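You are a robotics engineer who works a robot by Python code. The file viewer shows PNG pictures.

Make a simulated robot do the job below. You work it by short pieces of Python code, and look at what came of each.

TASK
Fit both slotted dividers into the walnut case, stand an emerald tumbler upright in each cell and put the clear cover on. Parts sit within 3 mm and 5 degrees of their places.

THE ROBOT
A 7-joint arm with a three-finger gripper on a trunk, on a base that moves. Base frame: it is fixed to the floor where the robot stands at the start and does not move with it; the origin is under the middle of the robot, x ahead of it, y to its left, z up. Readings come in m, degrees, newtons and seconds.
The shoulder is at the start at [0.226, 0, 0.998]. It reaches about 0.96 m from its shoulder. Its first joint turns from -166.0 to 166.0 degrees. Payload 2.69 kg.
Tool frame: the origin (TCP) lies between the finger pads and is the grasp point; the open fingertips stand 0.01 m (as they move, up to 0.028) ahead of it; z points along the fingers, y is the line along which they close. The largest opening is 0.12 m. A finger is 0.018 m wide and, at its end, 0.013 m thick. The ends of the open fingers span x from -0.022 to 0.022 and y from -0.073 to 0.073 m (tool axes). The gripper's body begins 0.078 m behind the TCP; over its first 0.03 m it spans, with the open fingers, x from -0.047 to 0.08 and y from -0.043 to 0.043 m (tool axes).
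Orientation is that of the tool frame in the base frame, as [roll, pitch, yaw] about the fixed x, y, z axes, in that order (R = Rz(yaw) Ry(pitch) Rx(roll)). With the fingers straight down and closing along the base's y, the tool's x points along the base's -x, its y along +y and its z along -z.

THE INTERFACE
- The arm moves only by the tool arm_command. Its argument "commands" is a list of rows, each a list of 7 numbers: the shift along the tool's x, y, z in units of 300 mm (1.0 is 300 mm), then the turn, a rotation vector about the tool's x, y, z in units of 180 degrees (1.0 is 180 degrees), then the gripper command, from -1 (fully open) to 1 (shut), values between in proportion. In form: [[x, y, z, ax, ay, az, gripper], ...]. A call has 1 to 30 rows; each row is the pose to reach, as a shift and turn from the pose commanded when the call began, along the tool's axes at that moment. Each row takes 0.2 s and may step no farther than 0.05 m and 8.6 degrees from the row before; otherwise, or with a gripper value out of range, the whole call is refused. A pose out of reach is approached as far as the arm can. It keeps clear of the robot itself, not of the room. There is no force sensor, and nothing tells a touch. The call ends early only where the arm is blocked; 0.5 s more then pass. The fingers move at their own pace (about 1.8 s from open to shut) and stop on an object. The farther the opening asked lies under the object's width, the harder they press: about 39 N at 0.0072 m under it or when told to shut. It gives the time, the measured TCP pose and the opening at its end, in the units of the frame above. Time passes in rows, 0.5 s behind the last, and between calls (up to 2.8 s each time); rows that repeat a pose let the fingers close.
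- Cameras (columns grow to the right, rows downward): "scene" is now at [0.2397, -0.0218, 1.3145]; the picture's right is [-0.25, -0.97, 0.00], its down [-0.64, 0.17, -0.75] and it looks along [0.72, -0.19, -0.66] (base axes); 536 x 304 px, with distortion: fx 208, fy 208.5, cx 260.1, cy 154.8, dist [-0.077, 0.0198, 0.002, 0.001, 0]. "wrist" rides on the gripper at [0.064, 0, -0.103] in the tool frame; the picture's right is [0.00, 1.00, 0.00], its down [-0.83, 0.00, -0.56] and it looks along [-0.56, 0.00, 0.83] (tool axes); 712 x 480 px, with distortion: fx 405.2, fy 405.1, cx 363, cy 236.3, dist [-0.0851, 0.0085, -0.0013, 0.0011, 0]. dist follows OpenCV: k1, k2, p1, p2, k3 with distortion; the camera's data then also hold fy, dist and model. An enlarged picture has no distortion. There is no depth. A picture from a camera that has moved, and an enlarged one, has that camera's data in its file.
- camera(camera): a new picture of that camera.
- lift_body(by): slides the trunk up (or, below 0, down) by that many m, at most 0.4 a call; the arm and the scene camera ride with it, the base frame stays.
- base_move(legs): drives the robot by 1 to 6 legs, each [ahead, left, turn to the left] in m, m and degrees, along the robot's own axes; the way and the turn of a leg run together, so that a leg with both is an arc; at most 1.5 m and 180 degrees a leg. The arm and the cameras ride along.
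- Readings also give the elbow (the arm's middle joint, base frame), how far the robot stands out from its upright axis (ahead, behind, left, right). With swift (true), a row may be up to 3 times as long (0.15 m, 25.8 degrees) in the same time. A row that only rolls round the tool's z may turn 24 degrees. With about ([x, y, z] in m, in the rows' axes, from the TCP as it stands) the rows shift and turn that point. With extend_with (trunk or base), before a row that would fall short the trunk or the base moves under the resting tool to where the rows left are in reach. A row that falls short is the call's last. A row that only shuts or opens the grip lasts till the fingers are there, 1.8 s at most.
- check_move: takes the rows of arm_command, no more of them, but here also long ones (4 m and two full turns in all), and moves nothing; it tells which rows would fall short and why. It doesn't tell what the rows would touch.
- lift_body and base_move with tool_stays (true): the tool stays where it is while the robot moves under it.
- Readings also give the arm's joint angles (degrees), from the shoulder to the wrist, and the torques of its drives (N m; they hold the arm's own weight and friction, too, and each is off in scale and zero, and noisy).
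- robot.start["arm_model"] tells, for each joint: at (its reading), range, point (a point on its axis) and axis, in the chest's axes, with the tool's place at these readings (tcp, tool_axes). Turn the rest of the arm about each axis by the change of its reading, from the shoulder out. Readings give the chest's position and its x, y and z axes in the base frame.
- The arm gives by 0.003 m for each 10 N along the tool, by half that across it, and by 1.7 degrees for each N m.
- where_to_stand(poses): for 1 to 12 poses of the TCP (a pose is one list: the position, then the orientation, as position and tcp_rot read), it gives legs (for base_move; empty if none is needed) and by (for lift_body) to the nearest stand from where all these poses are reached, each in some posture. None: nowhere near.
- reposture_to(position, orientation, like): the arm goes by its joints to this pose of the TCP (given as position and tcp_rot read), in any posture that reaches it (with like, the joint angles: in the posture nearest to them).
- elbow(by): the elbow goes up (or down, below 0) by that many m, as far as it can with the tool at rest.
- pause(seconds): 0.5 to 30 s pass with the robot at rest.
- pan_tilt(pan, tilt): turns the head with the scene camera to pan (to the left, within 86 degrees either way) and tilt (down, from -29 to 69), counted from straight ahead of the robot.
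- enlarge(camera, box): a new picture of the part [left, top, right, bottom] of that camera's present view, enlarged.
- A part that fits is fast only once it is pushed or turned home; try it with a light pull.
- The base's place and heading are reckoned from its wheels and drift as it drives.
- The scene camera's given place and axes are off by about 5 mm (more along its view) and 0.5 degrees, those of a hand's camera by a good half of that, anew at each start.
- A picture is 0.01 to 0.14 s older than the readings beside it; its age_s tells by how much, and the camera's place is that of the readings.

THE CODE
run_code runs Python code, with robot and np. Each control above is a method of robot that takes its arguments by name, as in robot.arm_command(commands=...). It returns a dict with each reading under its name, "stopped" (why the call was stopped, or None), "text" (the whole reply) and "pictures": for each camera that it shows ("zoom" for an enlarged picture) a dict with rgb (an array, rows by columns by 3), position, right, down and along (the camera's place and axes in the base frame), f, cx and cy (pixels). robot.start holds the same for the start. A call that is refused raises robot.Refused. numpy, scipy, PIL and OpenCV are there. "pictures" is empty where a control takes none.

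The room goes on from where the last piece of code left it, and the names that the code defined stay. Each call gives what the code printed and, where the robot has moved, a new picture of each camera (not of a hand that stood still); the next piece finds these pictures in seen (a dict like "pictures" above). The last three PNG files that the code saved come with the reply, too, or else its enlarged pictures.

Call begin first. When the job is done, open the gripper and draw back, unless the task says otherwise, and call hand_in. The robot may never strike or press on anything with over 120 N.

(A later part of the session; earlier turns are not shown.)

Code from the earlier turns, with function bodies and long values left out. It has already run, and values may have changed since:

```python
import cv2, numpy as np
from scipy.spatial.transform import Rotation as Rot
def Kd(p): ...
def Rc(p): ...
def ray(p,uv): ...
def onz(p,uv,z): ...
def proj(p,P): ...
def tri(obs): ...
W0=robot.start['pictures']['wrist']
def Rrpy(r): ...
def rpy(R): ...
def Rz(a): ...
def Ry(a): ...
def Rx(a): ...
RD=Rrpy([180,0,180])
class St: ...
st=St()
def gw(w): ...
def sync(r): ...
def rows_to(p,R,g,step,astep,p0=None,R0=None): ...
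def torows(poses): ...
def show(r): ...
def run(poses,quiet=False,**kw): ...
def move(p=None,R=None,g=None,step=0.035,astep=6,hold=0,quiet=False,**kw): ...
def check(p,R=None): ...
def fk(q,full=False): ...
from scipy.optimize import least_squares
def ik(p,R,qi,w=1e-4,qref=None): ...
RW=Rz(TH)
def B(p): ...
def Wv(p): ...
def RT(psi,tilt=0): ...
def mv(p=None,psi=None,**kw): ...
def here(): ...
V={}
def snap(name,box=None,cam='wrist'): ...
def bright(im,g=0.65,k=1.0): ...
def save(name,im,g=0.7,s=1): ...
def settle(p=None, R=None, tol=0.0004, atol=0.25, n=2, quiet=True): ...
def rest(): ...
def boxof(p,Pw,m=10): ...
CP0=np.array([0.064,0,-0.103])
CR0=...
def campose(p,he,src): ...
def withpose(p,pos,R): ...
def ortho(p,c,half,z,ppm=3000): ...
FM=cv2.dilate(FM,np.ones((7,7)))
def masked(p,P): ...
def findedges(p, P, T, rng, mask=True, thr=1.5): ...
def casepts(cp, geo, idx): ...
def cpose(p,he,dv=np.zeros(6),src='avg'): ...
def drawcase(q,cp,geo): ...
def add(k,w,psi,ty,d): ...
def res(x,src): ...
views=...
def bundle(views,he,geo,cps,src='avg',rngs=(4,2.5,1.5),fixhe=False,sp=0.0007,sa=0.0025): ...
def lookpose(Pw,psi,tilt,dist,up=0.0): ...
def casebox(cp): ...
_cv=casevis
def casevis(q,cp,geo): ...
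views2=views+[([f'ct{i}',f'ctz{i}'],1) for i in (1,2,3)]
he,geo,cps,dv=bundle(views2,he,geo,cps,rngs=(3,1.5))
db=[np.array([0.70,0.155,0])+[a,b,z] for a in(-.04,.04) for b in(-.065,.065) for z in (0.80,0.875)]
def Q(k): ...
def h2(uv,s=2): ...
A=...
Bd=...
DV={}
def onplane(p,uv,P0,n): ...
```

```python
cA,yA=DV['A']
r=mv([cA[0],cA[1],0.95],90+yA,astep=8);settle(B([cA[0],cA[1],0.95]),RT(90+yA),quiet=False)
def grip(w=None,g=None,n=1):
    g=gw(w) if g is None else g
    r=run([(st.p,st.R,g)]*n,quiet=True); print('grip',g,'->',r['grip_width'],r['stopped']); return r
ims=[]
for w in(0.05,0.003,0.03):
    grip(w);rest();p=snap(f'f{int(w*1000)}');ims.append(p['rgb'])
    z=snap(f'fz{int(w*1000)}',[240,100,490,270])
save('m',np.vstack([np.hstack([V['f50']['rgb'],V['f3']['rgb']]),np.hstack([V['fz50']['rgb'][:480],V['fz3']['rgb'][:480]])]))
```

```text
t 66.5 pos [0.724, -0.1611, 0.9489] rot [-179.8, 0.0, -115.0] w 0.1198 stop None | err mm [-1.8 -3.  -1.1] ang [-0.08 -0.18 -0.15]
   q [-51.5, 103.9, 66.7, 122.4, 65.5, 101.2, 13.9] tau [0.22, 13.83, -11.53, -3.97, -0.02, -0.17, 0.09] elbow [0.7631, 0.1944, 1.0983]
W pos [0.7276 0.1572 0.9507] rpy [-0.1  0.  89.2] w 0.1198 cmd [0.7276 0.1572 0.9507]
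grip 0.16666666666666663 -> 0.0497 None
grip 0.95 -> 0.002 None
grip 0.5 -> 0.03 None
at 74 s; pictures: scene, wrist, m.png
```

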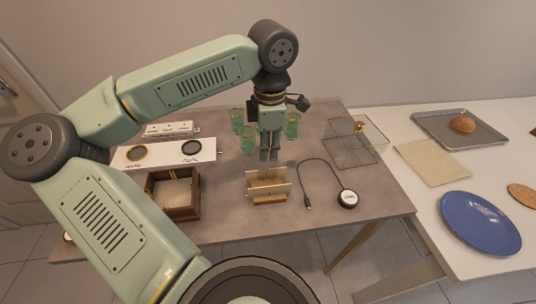

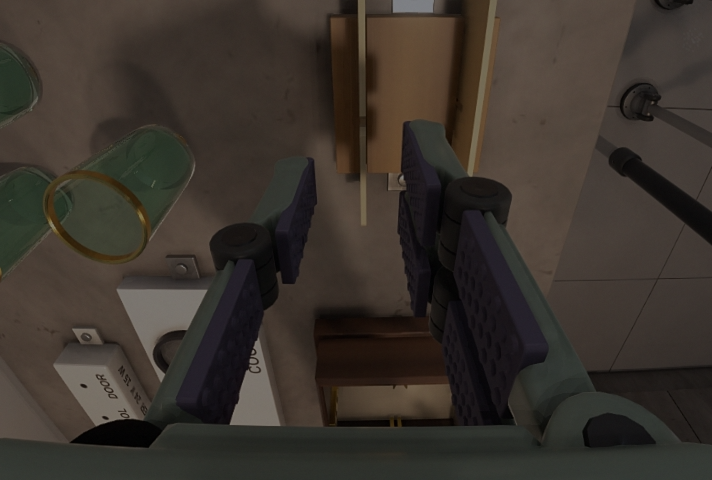

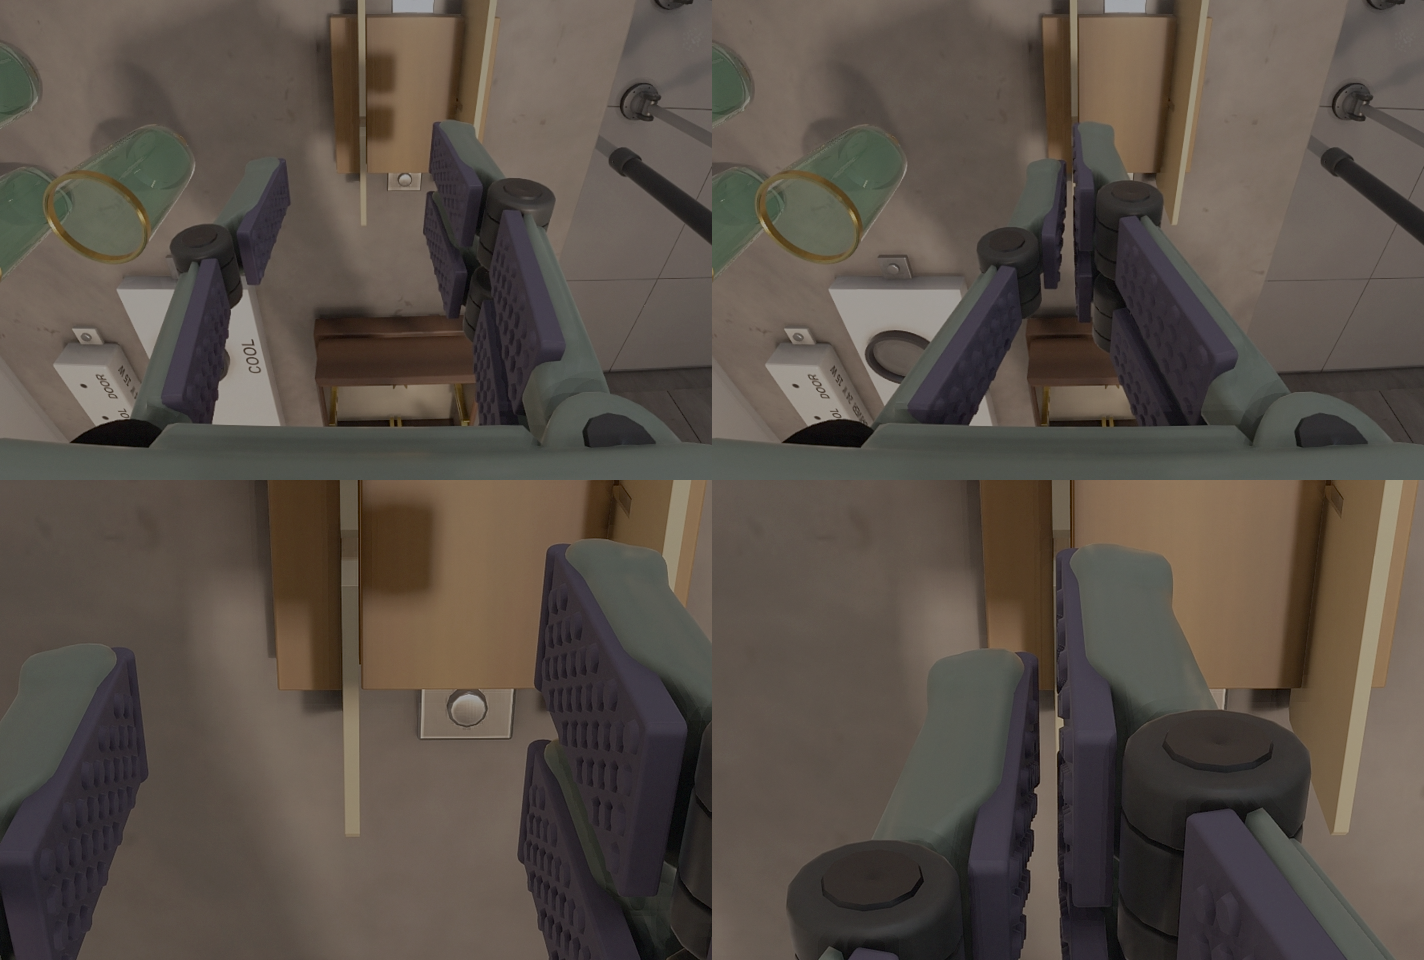

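```python
CP=CP0+he[:3];CR=CR0@Rot.from_rotvec(he[3:]).as_matrix()
def TQ(p): return withpose(p,CP,CR)   # camera in tool frame
def tplane(p,uv,ax,val):
    o,v=ray(TQ(p),uv);return o+v*(val-o[ax])/v[ax]
for k,pts in (('fz50',[((134,170),.009),((148,298),-.009),((548,68),.022),((535,205),.004),((519,378),-.022),((50,372),.009),((683,245),.022)]),('fz3',[((1038-712,176),.009),((1058-712,72),.022),((1058-712,240),.004)])):
    for uv,x in pts: print(k,uv,tplane(V[k],uv,0,x)*1000)
print('open',tplane(W0,(167,183),0,.009)*1000,tplane(W0,(181,229),0,-.009)*1000,tplane(W0,(559,144),0,.022)*1000)
def meas():
    p=snap('_');q=cpose(p,he);R=Rc(q)@CR.T;return q['position']-R@CP,R
def pm(tag=''):
    p,R=meas();print(tag,'meas',Wv(p),np.round(rpy(RW.T@R@RD.T),2),'w',st.last['grip_width']);return p,R
pm()
q=Q('fz30');
for uv in [(352,355)]: print(Wv(onz(q,uv,0.8617)), tplane(V['fz30'],uv,2,0.9507-0.8617)*1000)
```

```text
fz50 (134, 170) [  9.     -25.248   26.3236]
fz50 (148, 298) [ -9.     -25.2584  25.8649]
fz50 (548, 68) [22.     24.8572 25.9457]
fz50 (535, 205) [ 4.     25.1101 26.9204]
fz50 (519, 378) [-22.      25.1666  26.2274]
fz50 (50, 372) [  9.     -25.6091 -19.1729]
fz50 (683, 245) [ 22.      29.7317 -19.3786]
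fz3 (326, 176) [ 9.     -1.3541 24.5172]
fz3 (346, 72) [22.      1.1362 24.5126]
fz3 (346, 240) [ 4.      1.126  17.1188]
open [  9.     -60.4968   8.5103] [ -9.     -60.7777   9.3884] [22.     60.0989  8.3995]
 meas [0.7278 0.1569 0.9507] [-0.1  -0.02 89.21] w 0.03
[0.7269 0.2154 0.8617] [-58.3796   1.8624  89.    ]
at 74 s; pictures: none, as the robot has not moved
```

```python
def servo(p,R,tol=0.0006,atol=0.3,n=4,gain=0.8,verbose=True,step=0.02):
    # p in base frame; corrects the commanded pose until the measured pose is p,R
    for i in range(n+1):
        st.last=robot.pause(seconds=0.5);mp,mR=meas();e=p-mp;a=Rot.from_matrix(R@mR.T).as_rotvec()
        if verbose: print('  servo err mm',np.round(Wv(e)*1000,1),'deg',np.round(Wv(np.degrees(a)),2))
        if (np.abs(e).max()<tol and np.degrees(np.abs(a).max())<atol) or i==n: break
        r=move(st.p+gain*e,Rot.from_rotvec(gain*a).as_matrix()@st.R,quiet=True,step=step)
        if r['stopped']: break
    return mp,mR
PA=B([0.7262,0.1571,0.868]);RA=RT(90+yA)
move(PA+[0,0,0.03],RA,step=0.02);servo(PA+[0,0,0.03],RA)
move(st.p-[0,0,0.03],step=0.01);servo(PA,RA)
z=snap('gA0',[240,60,490,330]);save('z',z['rgb'])
z=snap('gA0s',[225,140,315,215],'scene');save('zs',z['rgb'],1,2)
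```

```text
t 74.9 pos [0.7251, -0.1585, 0.8953] rot [-179.8, 0.0, -114.8] w 0.03 stop None | err mm [-0.9 -0.3 -2.7] ang [-0.08 -0.18  0.05]
   q [-52.4, 100.3, 72.7, 126.6, 71.4, 97.2, 12.9] tau [-0.66, 13.22, -11.52, -2.76, 0.11, -0.14, 0.11] elbow [0.7641, 0.196, 1.0776]
  servo err mm [0.9 1.1 3.7] deg [-0.04  0.13 -0.08]
  servo err mm [ 0.3  1.7 -0.3] deg [-0.04  0.13 -0.08]
  servo err mm [-0.  -0.9 -1.4] deg [-0.04 -0.36 -0.03]
  servo err mm [-0.6 -0.9 -0.6] deg [-0.04  0.18 -0.07]
  servo err mm [0.1 1.6 0.1] deg [-0.02  0.17 -0.03]
t 80.3 pos [0.7261, -0.1584, 0.8674] rot [-179.8, 0.0, -114.8] w 0.03 stop None | err mm [-0.6 -0.7 -1.7] ang [-0.   -0.3   0.25]
   q [-52.6, 98.6, 76.2, 127.9, 74.9, 95.3, 12.8] tau [-0.11, 14.48, -12.16, -2.32, -0.03, -0.07, 0.11] elbow [0.7666, 0.1966, 1.0584]
  servo err mm [-0.2  0.9 -0.5] deg [ 0.01  0.16 -0.03]
  servo err mm [-0.2  0.1 -0.7] deg [-0.09 -0.38 -0.05]
  servo err mm [-0.2  0.9  0.4] deg [-0.03  0.21 -0.06]
  servo err mm [ 0.7 -0.3 -1.6] deg [-0.01  0.19 -0.07]
  servo err mm [-0.1 -0.7  0.2] deg [-0.01  0.21 -0.02]
at 85 s; pictures: scene, wrist, z.png, zs.png
```

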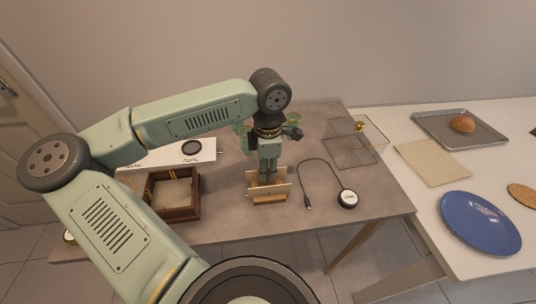

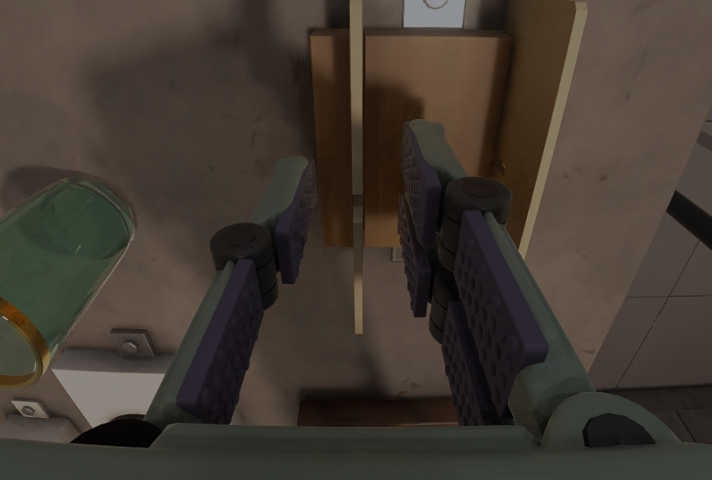

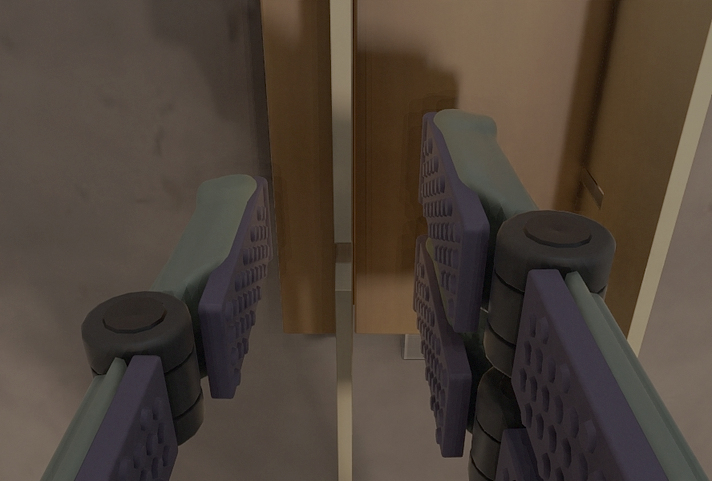

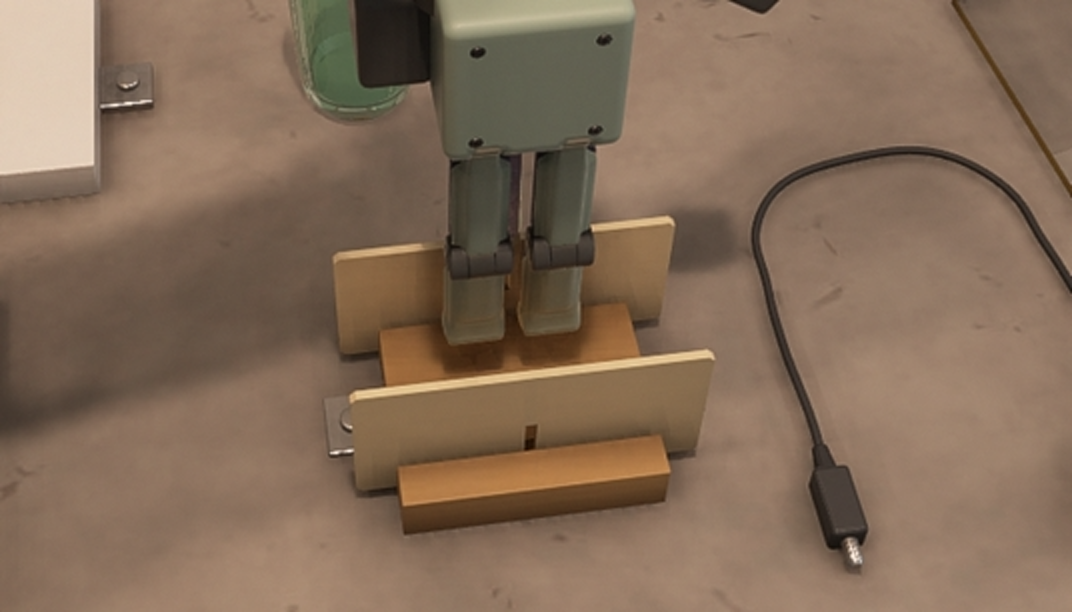

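```python
print('slot edges tool',tplane(V['gA0'],(343,243),2,0.0063)*1000,tplane(V['gA0'],(344,291),2,0.0063)*1000,'far end',tplane(seen['wrist'],(358.5,333),2,0.0063)*1000)
grip(0.008);grip(g=1.0,n=2);st.last=robot.pause(seconds=0.5);gpA=pm('gripped')
p=snap('gA1')
r=move(st.p+[0,0,0.03],step=0.006);r=move(st.p+[0,0,0.07],step=0.02);st.last=robot.pause(seconds=0.5);pm()
p=snap('gA2')
z=snap('gA2s',[222,125,322,210],'scene');save('zs',z['rgb'],1,2)
```

```text
slot edges tool [ 5.5987 -0.0312  6.3   ] [-4.4783  0.075   6.3   ] far end [-56.4253  -0.1211   6.3   ]
grip 0.8666666666666667 -> 0.0085 None
grip 1.0 -> 0.0032 None
gripped meas [0.7273 0.1571 0.8676] [ 0.39 -0.02 89.66] w 0.0032
t 88.7 pos [0.7262, -0.1568, 0.8962] rot [179.6, 0.0, -114.9] w 0.0032 stop None | err mm [-1.1 -0.3 -0.9] ang [0.28 0.07 0.32]
   q [-52.7, 100.5, 72.6, 126.2, 70.8, 97.5, 13.5] tau [-0.21, 14.18, -11.51, -3.45, -0.14, 0.02, 0.1] elbow [0.7627, 0.1961, 1.0774]
t 90.0 pos [0.7278, -0.1547, 0.9658] rot [179.6, 0.0, -114.9] w 0.0032 stop None | err mm [ 0.5  1.8 -1.3] ang [0.28 0.07 0.32]
   q [-52.1, 105.3, 64.9, 120.6, 63.1, 102.6, 15.0] tau [-0.01, 14.07, -11.05, -3.78, 0.04, -0.08, 0.08] elbow [0.7565, 0.1923, 1.1067]
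 meas [0.7259 0.1597 0.9657] [ 0.32 -0.03 89.75] w 0.0032
at 90 s; pictures: scene, wrist, zs.png
```

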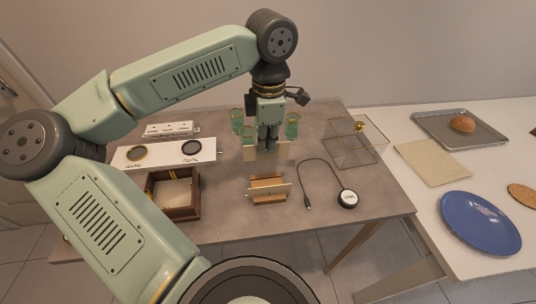

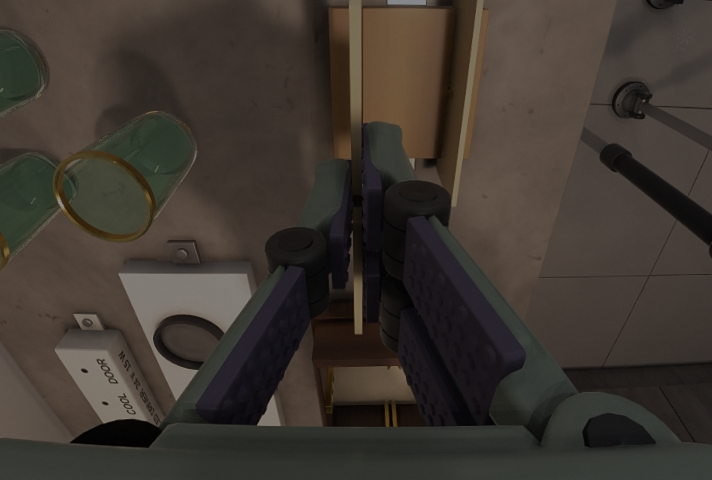

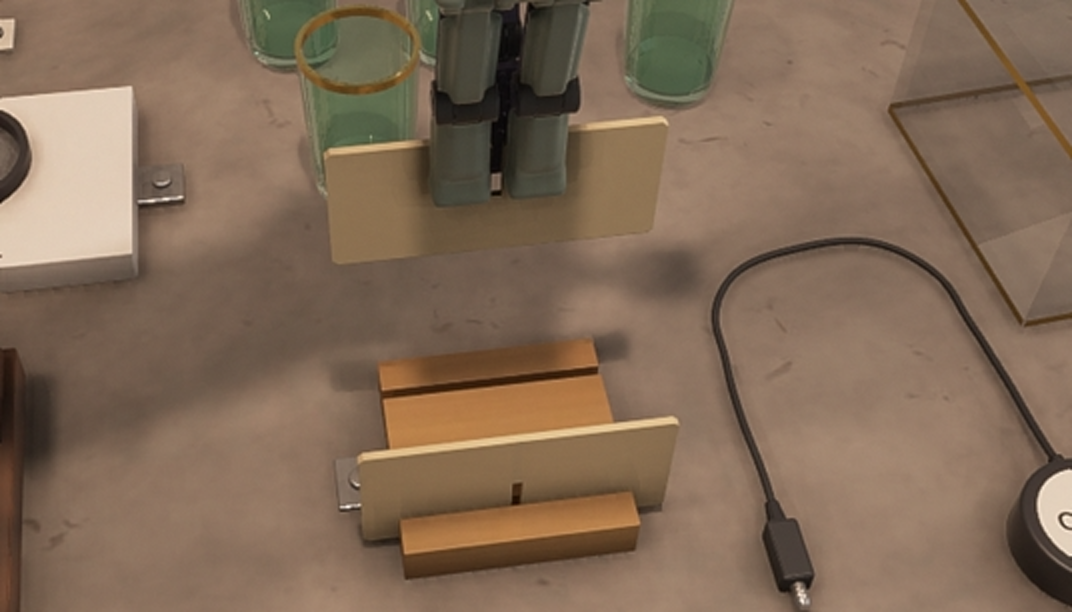

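```python
FMopen=FM.copy()
FMc=np.zeros((480,712),np.uint8)
cv2.fillPoly(FMc,[np.array([(0,435),(70,435),(150,410),(265,275),(265,235),(300,222),(315,158),(345,155),(345,0),(368,0),(368,118),(405,120),(418,178),(452,190),(455,235),(580,390),(650,400),(712,440),(712,480),(0,480)])],1)
FMc=cv2.dilate(FMc,np.ones((7,7)))
def fitcase(keys,cp0,rngs=(6,3,1.5),draw=None,types=(0,1,2),filt=None):
    x=np.r_[cp0[:3],0.,0.,0.]  # u,v,yaw,dz, tilt of the camera (2)
    def model(k,x,idx):
        q=cpose(V[k],he,np.r_[0,0,0,x[4],x[5],0]);g=geo+[0,0,x[3],x[3]]
        return q,casepts(x[:3],g,idx)
    for rng in rngs:
        E=[]
        for k in keys:
            idx=np.array([i for i in casevis(Q(k),x[:3],geo) if i[0] in types and (filt is None or filt(i))]);q,(P,T)=model(k,x,idx)
            ok,e,n=findedges(q,P,T,rng*max(1,q['f']/500))
            if ok.sum():E.append((k,idx[ok],e[ok],n[ok]))
        def f(x):
            out=[]
            for k,idx,e,n in E:
                q,(P,T)=model(k,x,idx);out.append(((proj(q,P)-e)*n).sum(1)/0.7)
            o=np.concatenate(out);o=np.sign(o)*np.sqrt(2*np.log1p(o*o))
            return np.r_[o,x[3]/0.0008,x[4:]/0.002]
        s=least_squares(f,x,x_scale=[.001,.001,.5,.001,.002,.002]);x=s.x
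    print('case',x[:3],'dz mm',round(x[3]*1000,2),'tilt',np.degrees(x[4:]).round(2),'n',len(s.fun)-3,'rms',np.sqrt(np.mean(s.fun[:-3]**2)).round(2))
    # case pose in the tool frame
    q=cpose(V[keys[0]],he,np.r_[0,0,0,x[4],x[5],0]);R=Rc(q)@CR.T;tp=q['position']-R@CP
    ct=R.T@(B([x[0],x[1],geo[2]+x[3]])-tp)
    print('   tool minus case (W) mm',((Wv(tp)-[x[0],x[1],geo[2]+x[3]])*1000).round(2),'tool rpy vs case',rpy(Rz(-x[2])@RW.T@R@RD.T).round(2))
    if draw:
        k,idx,e,n=E[-1];im=bright(V[k]['rgb']).copy()
        for u in e: cv2.circle(im,(int(round(u[0])),int(round(u[1]))),1,(0,255,0),-1)
        save(draw,im,1)
    return x,tp-[0,0,x[3]],R
CC=cps[1].copy();print(CC)
RI=RT(90+CC[2]);PI=B([CC[0],CC[1],0])-RI@np.array([0.00055,0,0])
r=move(PI+[0,0,0.975],RI,step=0.03);r=move(PI+[0,0,0.95],RI,step=0.01);st.last=robot.pause(seconds=0.5)
FM=FMc
snap('iA0');snap('iA0z',[170,0,550,260]);x,tp,R=fitcase(['iA0','iA0z'],CC,draw='z')
z=snap('iA0s',[125,140,220,230],'scene');save('zs',z['rgb'],1,2)
```

```text
[0.6996 0.4162 1.3449]
t 92.7 pos [0.8076, 0.0882, 0.976] rot [180.0, -0.2, -113.2] w 0.0032 stop None | err mm [-1.9 -0.9  1. ] ang [-0.18  0.08 -0.04]
   q [-92.2, 106.3, 64.8, 118.7, 62.9, 102.8, 55.0] tau [-0.11, 14.4, -12.08, -3.98, 0.13, 0.15, 0.02] elbow [0.5978, 0.3633, 1.1163]
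t 93.7 pos [0.8078, 0.0896, 0.9513] rot [180.0, -0.1, -113.2] w 0.0032 stop None | err mm [-1.7  0.5  1.3] ang [-0.09  0.04 -0.04]
   q [-92.7, 104.5, 67.1, 120.9, 65.5, 101.2, 54.7] tau [0.14, 13.76, -11.46, -4.29, 0.12, -0.19, 0.11] elbow [0.5993, 0.3745, 1.1036]
case [0.6993 0.4161 1.349 ] dz mm -0.08 tilt [-0.03 -0.  ] n 103 rms 0.43
   tool minus case (W) mm [-0.65 -1.16 87.95] tool rpy vs case [-0.01  0.05 89.93]
at 94 s; pictures: scene, wrist, z.png, zs.png
```

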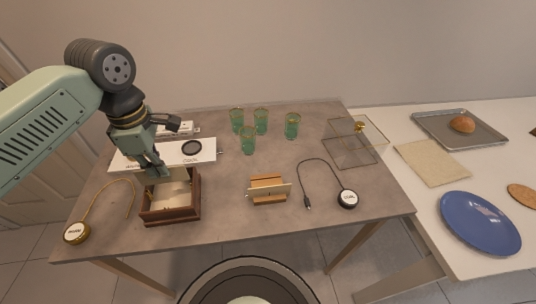

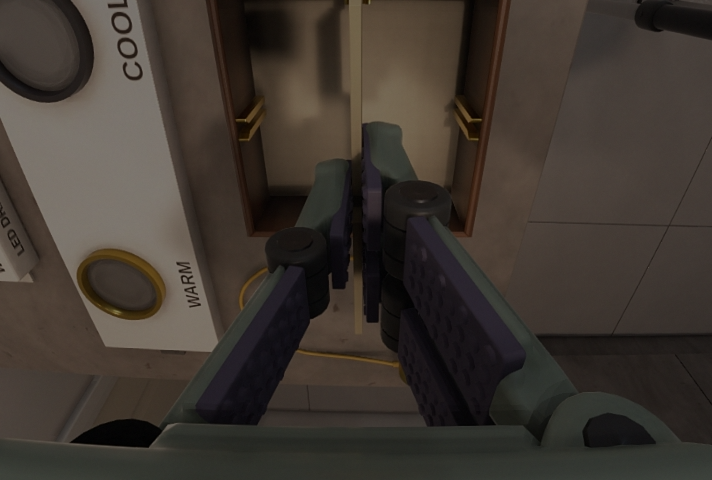

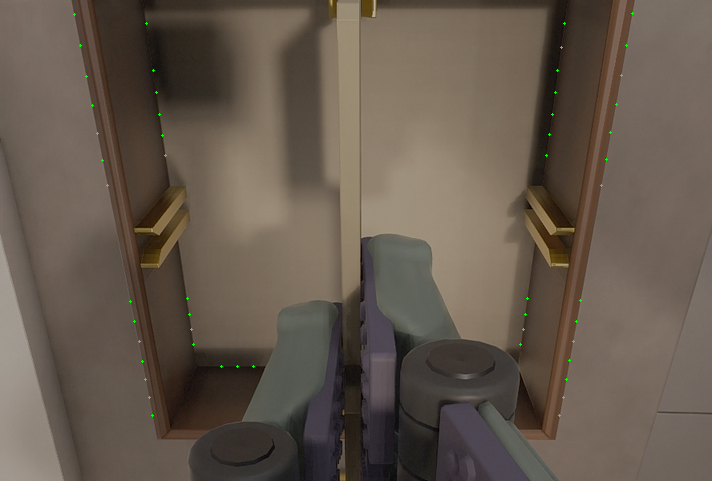

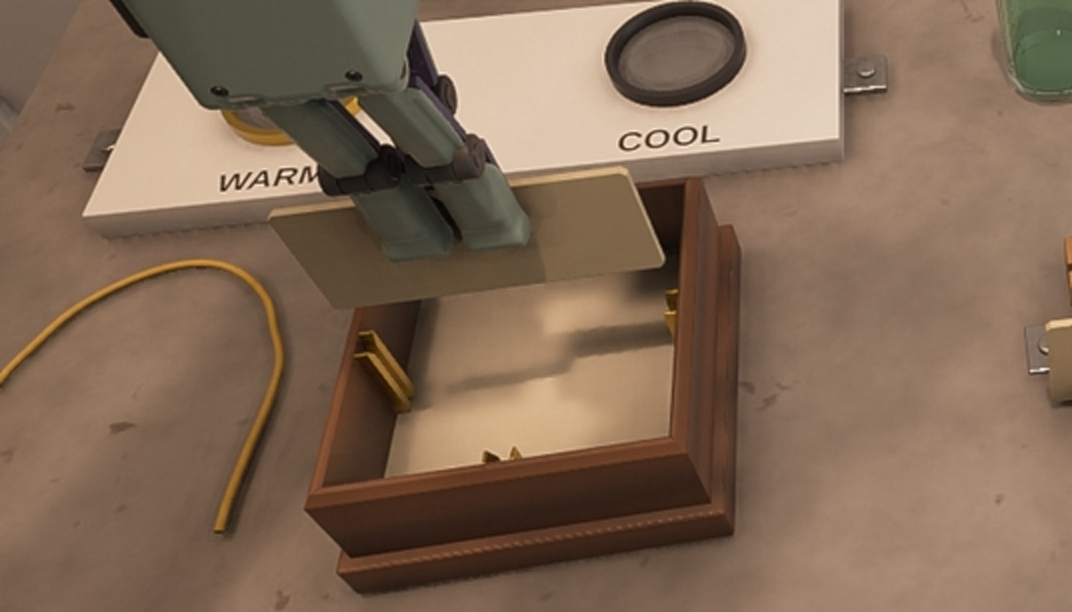

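```python
print('near end',tplane(V['iA0z'],(348,20),2,0.0063)*1000)
def relcase(tag,box=[170,0,550,260],draw=None,**kw):
    st.last=robot.pause(seconds=0.5);snap(tag);snap(tag+'z',box);x,tp,R=fitcase([tag,tag+'z'],CC,draw=draw,**kw)
    return Wv(tp)-[x[0],x[1],geo[2]],R,x
want=np.array([0,0.00055,0.0676])
rel=Wv(tp)-[x[0],x[1],geo[2]]
move(st.p+B(want-rel),step=0.006)
rel,R,x=relcase('iA1')
if np.abs((want-rel)[:2]).max()>0.0006:
    d=(want-rel)*[0.8,0.8,0];move(st.p+B(d));rel,R,x=relcase('iA2',draw='z')
z=snap('iA1s',[125,150,215,230],'scene');save('zs',z['rgb'],1,2)
```

```text
near end [58.1048 -0.2621  6.3   ]
t 95.4 pos [0.8086, 0.0904, 0.9307] rot [179.9, -0.1, -113.2] w 0.0032 stop None | err mm [-2.2 -0.   1. ] ang [-0.05  0.13 -0.05]
   q [-92.9, 102.9, 69.4, 122.5, 67.8, 99.7, 54.5] tau [-0.84, 13.94, -12.12, -3.34, 0.12, -0.16, 0.08] elbow [0.5997, 0.372, 1.0922]
case [0.6991 0.4163 1.4375] dz mm -0.1 tilt [-0.04  0.05] n 103 rms 0.42
   tool minus case (W) mm [-0.67  0.18 67.34] tool rpy vs case [ 0.01  0.11 89.91]
t 96.3 pos [0.809, 0.09, 0.9316] rot [180.0, -0.1, -113.2] w 0.0032 stop None | err mm [-2.4 -0.5  1.9] ang [-0.09  0.04 -0.04]
   q [-93.0, 102.9, 69.4, 122.4, 67.9, 99.7, 54.6] tau [-0.99, 13.75, -11.29, -3.96, -0.02, 0.04, 0.09] elbow [0.5997, 0.372, 1.0922]
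case [0.6995 0.4162 1.3946] dz mm 0.08 tilt [-0.04  0.08] n 102 rms 0.44
   tool minus case (W) mm [-0.54  1.04 67.29] tool rpy vs case [-0.01  0.08 89.92]
at 97 s; pictures: scene, wrist, z.png, zs.png
```

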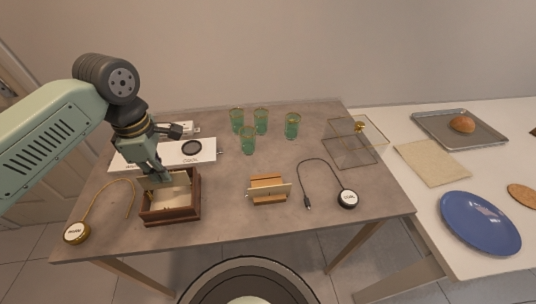

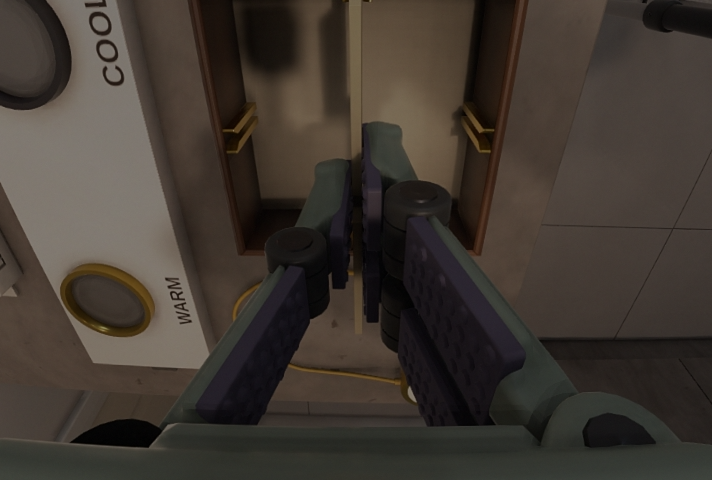

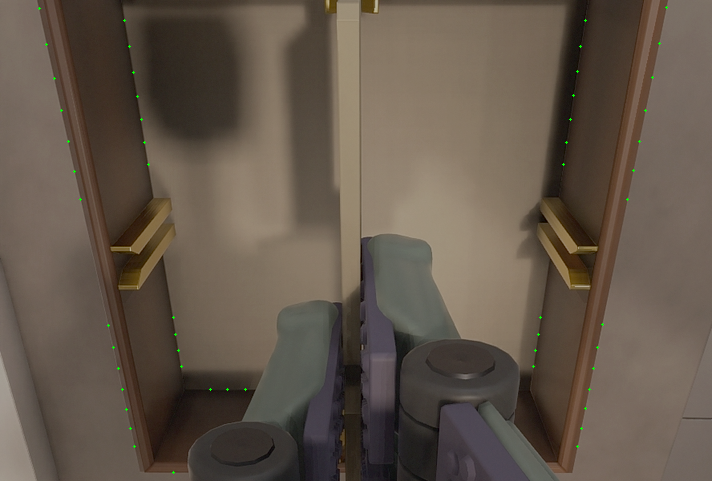

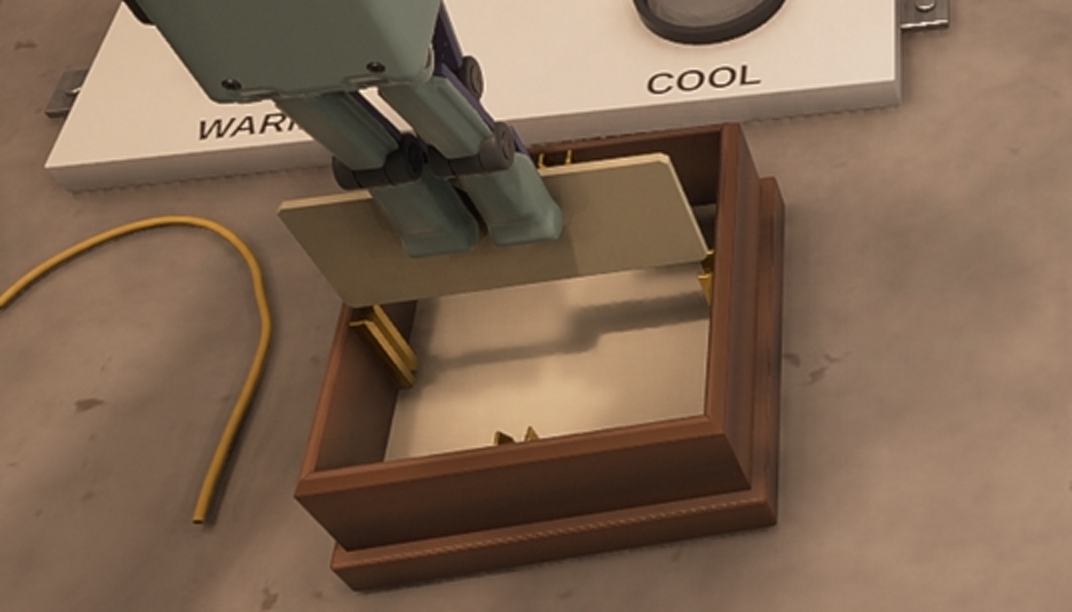

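```python
move(st.p+B([0.0004,0,-0.015]),step=0.002)
rel,R,x=relcase('iA3',box=[150,0,570,285],draw='z')
z=snap('iA3s',[125,150,215,230],'scene');save('zs',z['rgb'],1,2)
```

```text
t 98.9 pos [0.8109, 0.0906, 0.9152] rot [179.9, -0.1, -113.2] w 0.0032 stop None | err mm [-0.8  0.3  0.5] ang [-0.05  0.13 -0.05]
   q [-93.0, 101.8, 71.1, 123.3, 69.6, 98.7, 54.5] tau [-0.62, 13.65, -12.49, -3.23, 0.12, -0.32, 0.08] elbow [0.5994, 0.3774, 1.0853]
case [0.7001 0.4161 1.3612] dz mm -0.54 tilt [-0.06  0.08] n 100 rms 0.38
   tool minus case (W) mm [ 0.3   1.67 52.55] tool rpy vs case [ 0.02  0.1  89.91]
at 99 s; pictures: scene, wrist, z.png, zs.png
```

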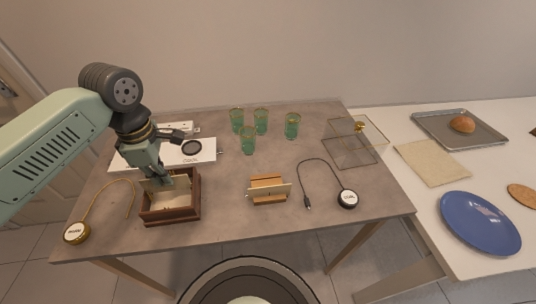

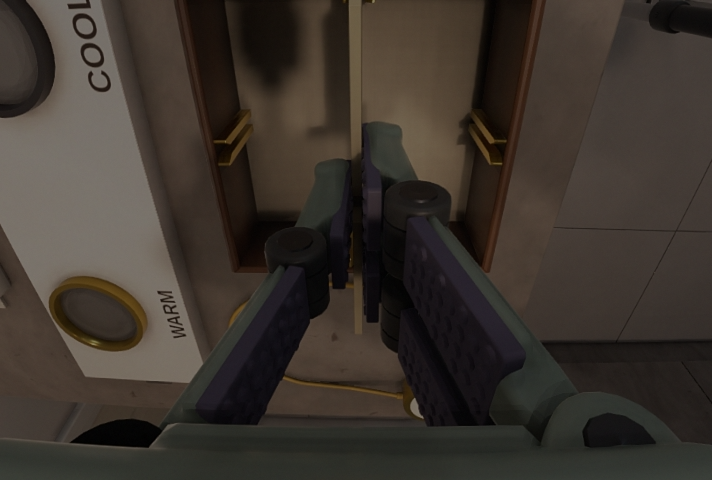

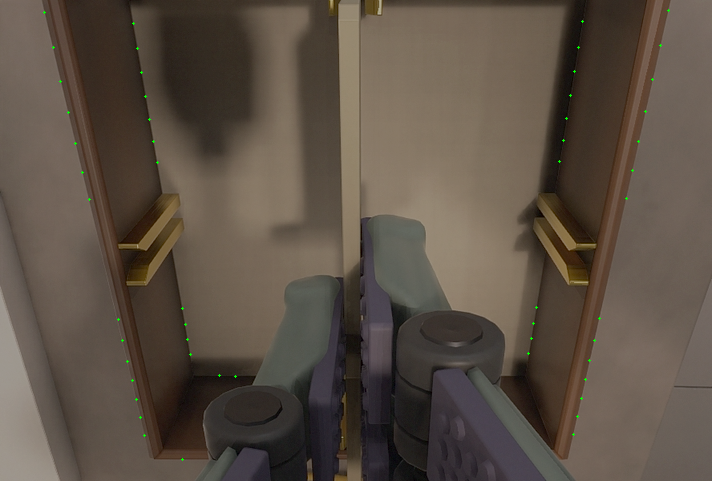

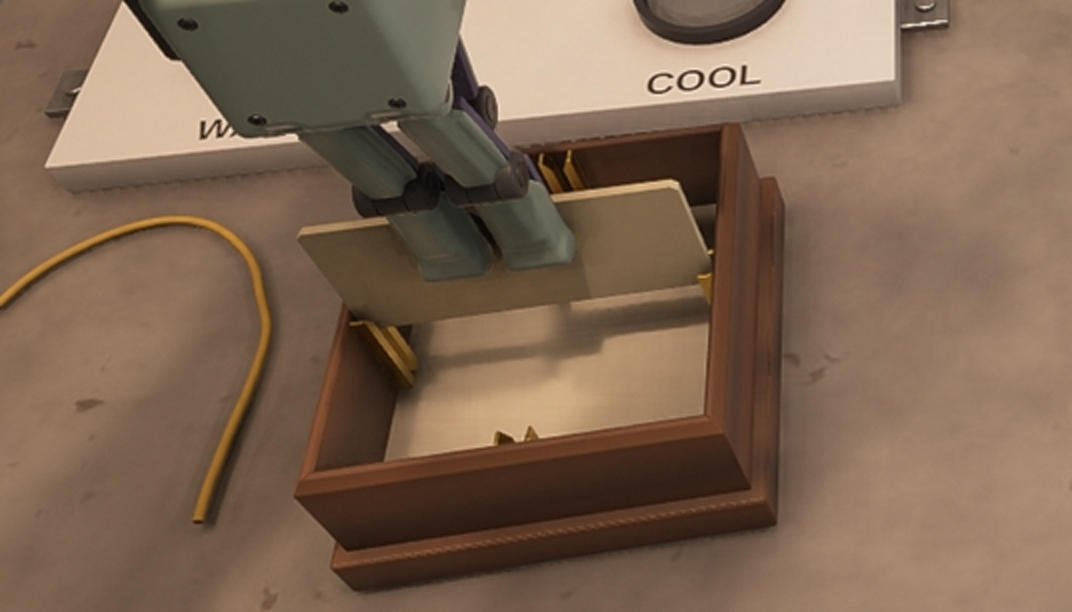

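```python
move(st.p+B([-0.0002,-0.0006,-0.02]),step=0.003)
rel,R,x=relcase('iA4',box=[130,0,590,310])
if rel[2]<0.035:
    move(st.p+B([0,0,0.0205-rel[2]]),step=0.002)
    rel,R,x=relcase('iA5',box=[120,0,600,324],draw='z')
z=snap('iA5s',[125,150,215,230],'scene');save('zs',z['rgb'],1,2)
```

```text
t 101.1 pos [0.8095, 0.0904, 0.8956] rot [180.0, 0.0, -113.2] w 0.0032 stop None | err mm [-1.8  0.6  0.9] ang [-0.   -0.   -0.04]
   q [-93.2, 100.4, 73.5, 125.0, 72.0, 97.1, 53.8] tau [1.3, 13.48, -11.58, -2.47, -0.81, -0.76, 0.05] elbow [0.6004, 0.3773, 1.0731]
case [0.6993 0.4312 1.5558] dz mm -0.44 tilt [ 0.32 -0.01] n 72 rms 0.64
   tool minus case (W) mm [  0.17 -13.38  31.96] tool rpy vs case [ 0.1  -0.36 89.72]
t 103.1 pos [0.81, 0.0883, 0.8845] rot [180.0, -0.1, -113.2] w 0.0032 stop None | err mm [-1.3 -1.5  1.3] ang [-0.09  0.04 -0.04]
   q [-93.4, 100.5, 75.2, 125.5, 72.8, 95.6, 54.0] tau [-1.02, 13.93, -12.19, -2.6, -0.04, -0.1, 0.06] elbow [0.6015, 0.3791, 1.0745]
case [0.7    0.4175 1.6079] dz mm 0.14 tilt [0.23 0.06] n 88 rms 0.62
   tool minus case (W) mm [ 0.34 -1.33 20.77] tool rpy vs case [ 0.12 -0.17 89.68]
at 104 s; pictures: scene, wrist, z.png, zs.png
```

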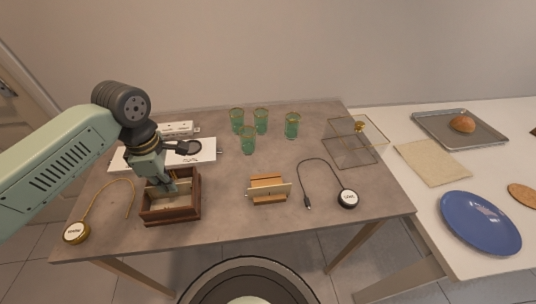

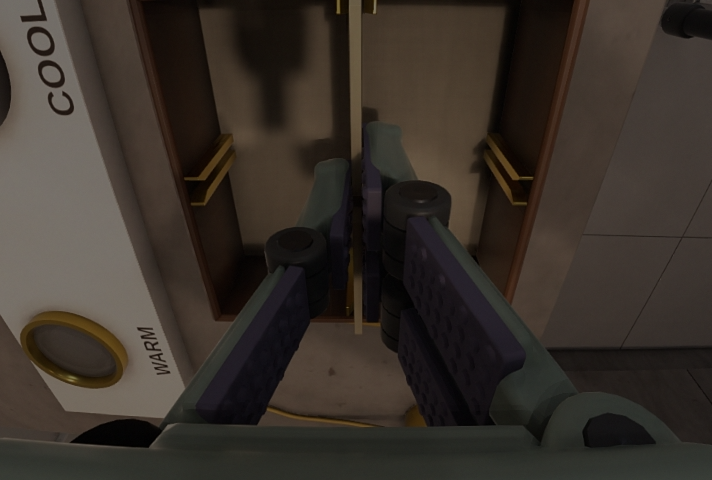

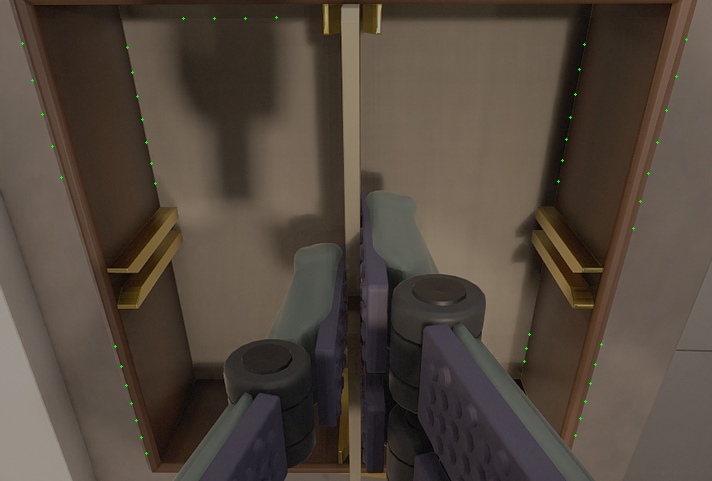

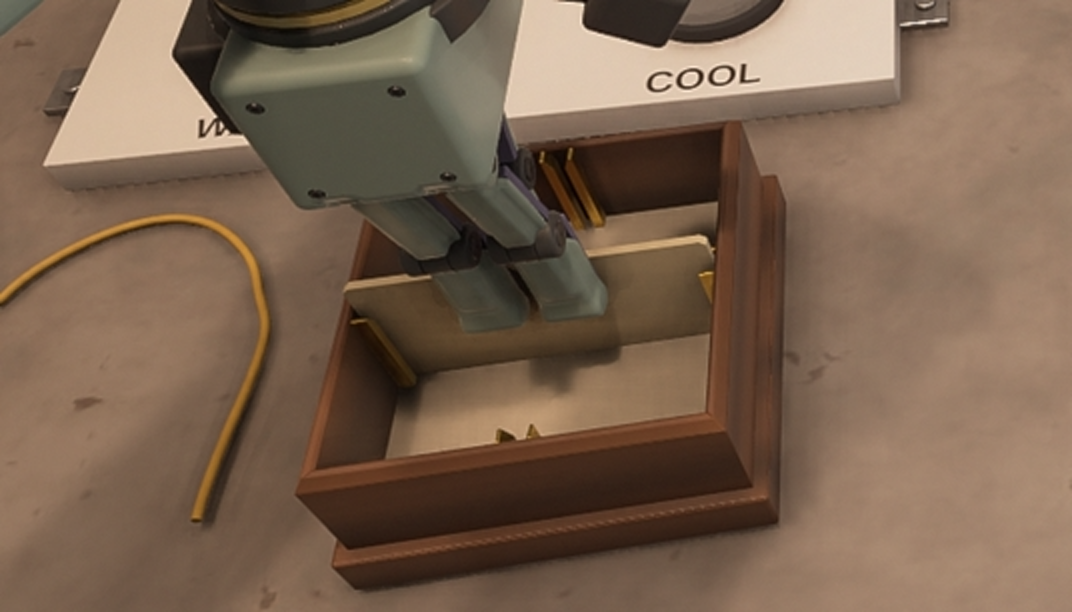

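```python
move(st.p+[0,0,-0.001],hold=1);pm()
grip(0.025);move(st.p+[0,0,0.07],step=0.012)
grip(g=-1);FM=FMopen
ims=[]
for i,(psi,z) in enumerate([(90,0.975),(0,0.975)]):
    mv(np.r_[CC[:2],z]+Rz(psi)@np.array([-0.06,0,0]),psi,astep=8,quiet=True);st.last=robot.pause(seconds=0.5)
    pp=snap(f'a{i}');zz=snap(f'az{i}',boxof(pp,casebox(CC),5));save(f'az{i}',zz['rgb'],0.7,2)
    x,tp,R=fitcase([f'a{i}',f'az{i}'],CC)
```

```text
t 104.3 pos [0.8083, 0.0906, 0.8829] rot [-179.9, -0.1, -113.3] w 0.0032 stop None | err mm [-3.   0.8  0.7] ang [-0.13 -0.05 -0.14]
   q [-93.6, 100.4, 75.1, 125.6, 73.0, 95.6, 54.1] tau [-0.33, 14.09, -10.21, -2.86, -0.06, 0.23, 0.02] elbow [0.5983, 0.38, 1.0736]
 meas [0.6991 0.4174 0.8831] [-0.15 -0.05 91.22] w 0.0032
grip 0.5833333333333333 -> 0.0248 None
t 106.9 pos [0.8102, 0.0883, 0.953] rot [-179.9, -0.1, -113.2] w 0.0248 stop None | err mm [-1.1 -1.5  0.8] ang [-0.13 -0.05 -0.04]
   q [-92.8, 105.1, 67.2, 120.5, 65.2, 100.8, 55.2] tau [-0.5, 13.73, -11.26, -4.1, 0.09, -0.06, 0.05] elbow [0.6003, 0.3709, 1.1045]
grip -1 -> 0.1198 None
case [0.6998 0.416  1.3812] dz mm 0.52 tilt [0.09 0.02] n 166 rms 0.51
   tool minus case (W) mm [  1.18 -61.85 111.77] tool rpy vs case [-0.14 -0.21 88.64]
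case [0.7    0.4165 1.3589] dz mm 1.11 tilt [-0.07 -0.18] n 149 rms 0.61
   tool minus case (W) mm [-61.62  -0.94 110.28] tool rpy vs case [ 0.11 -0.3  -1.15]
at 113 s; pictures: scene, wrist, az0.png, az1.png
```

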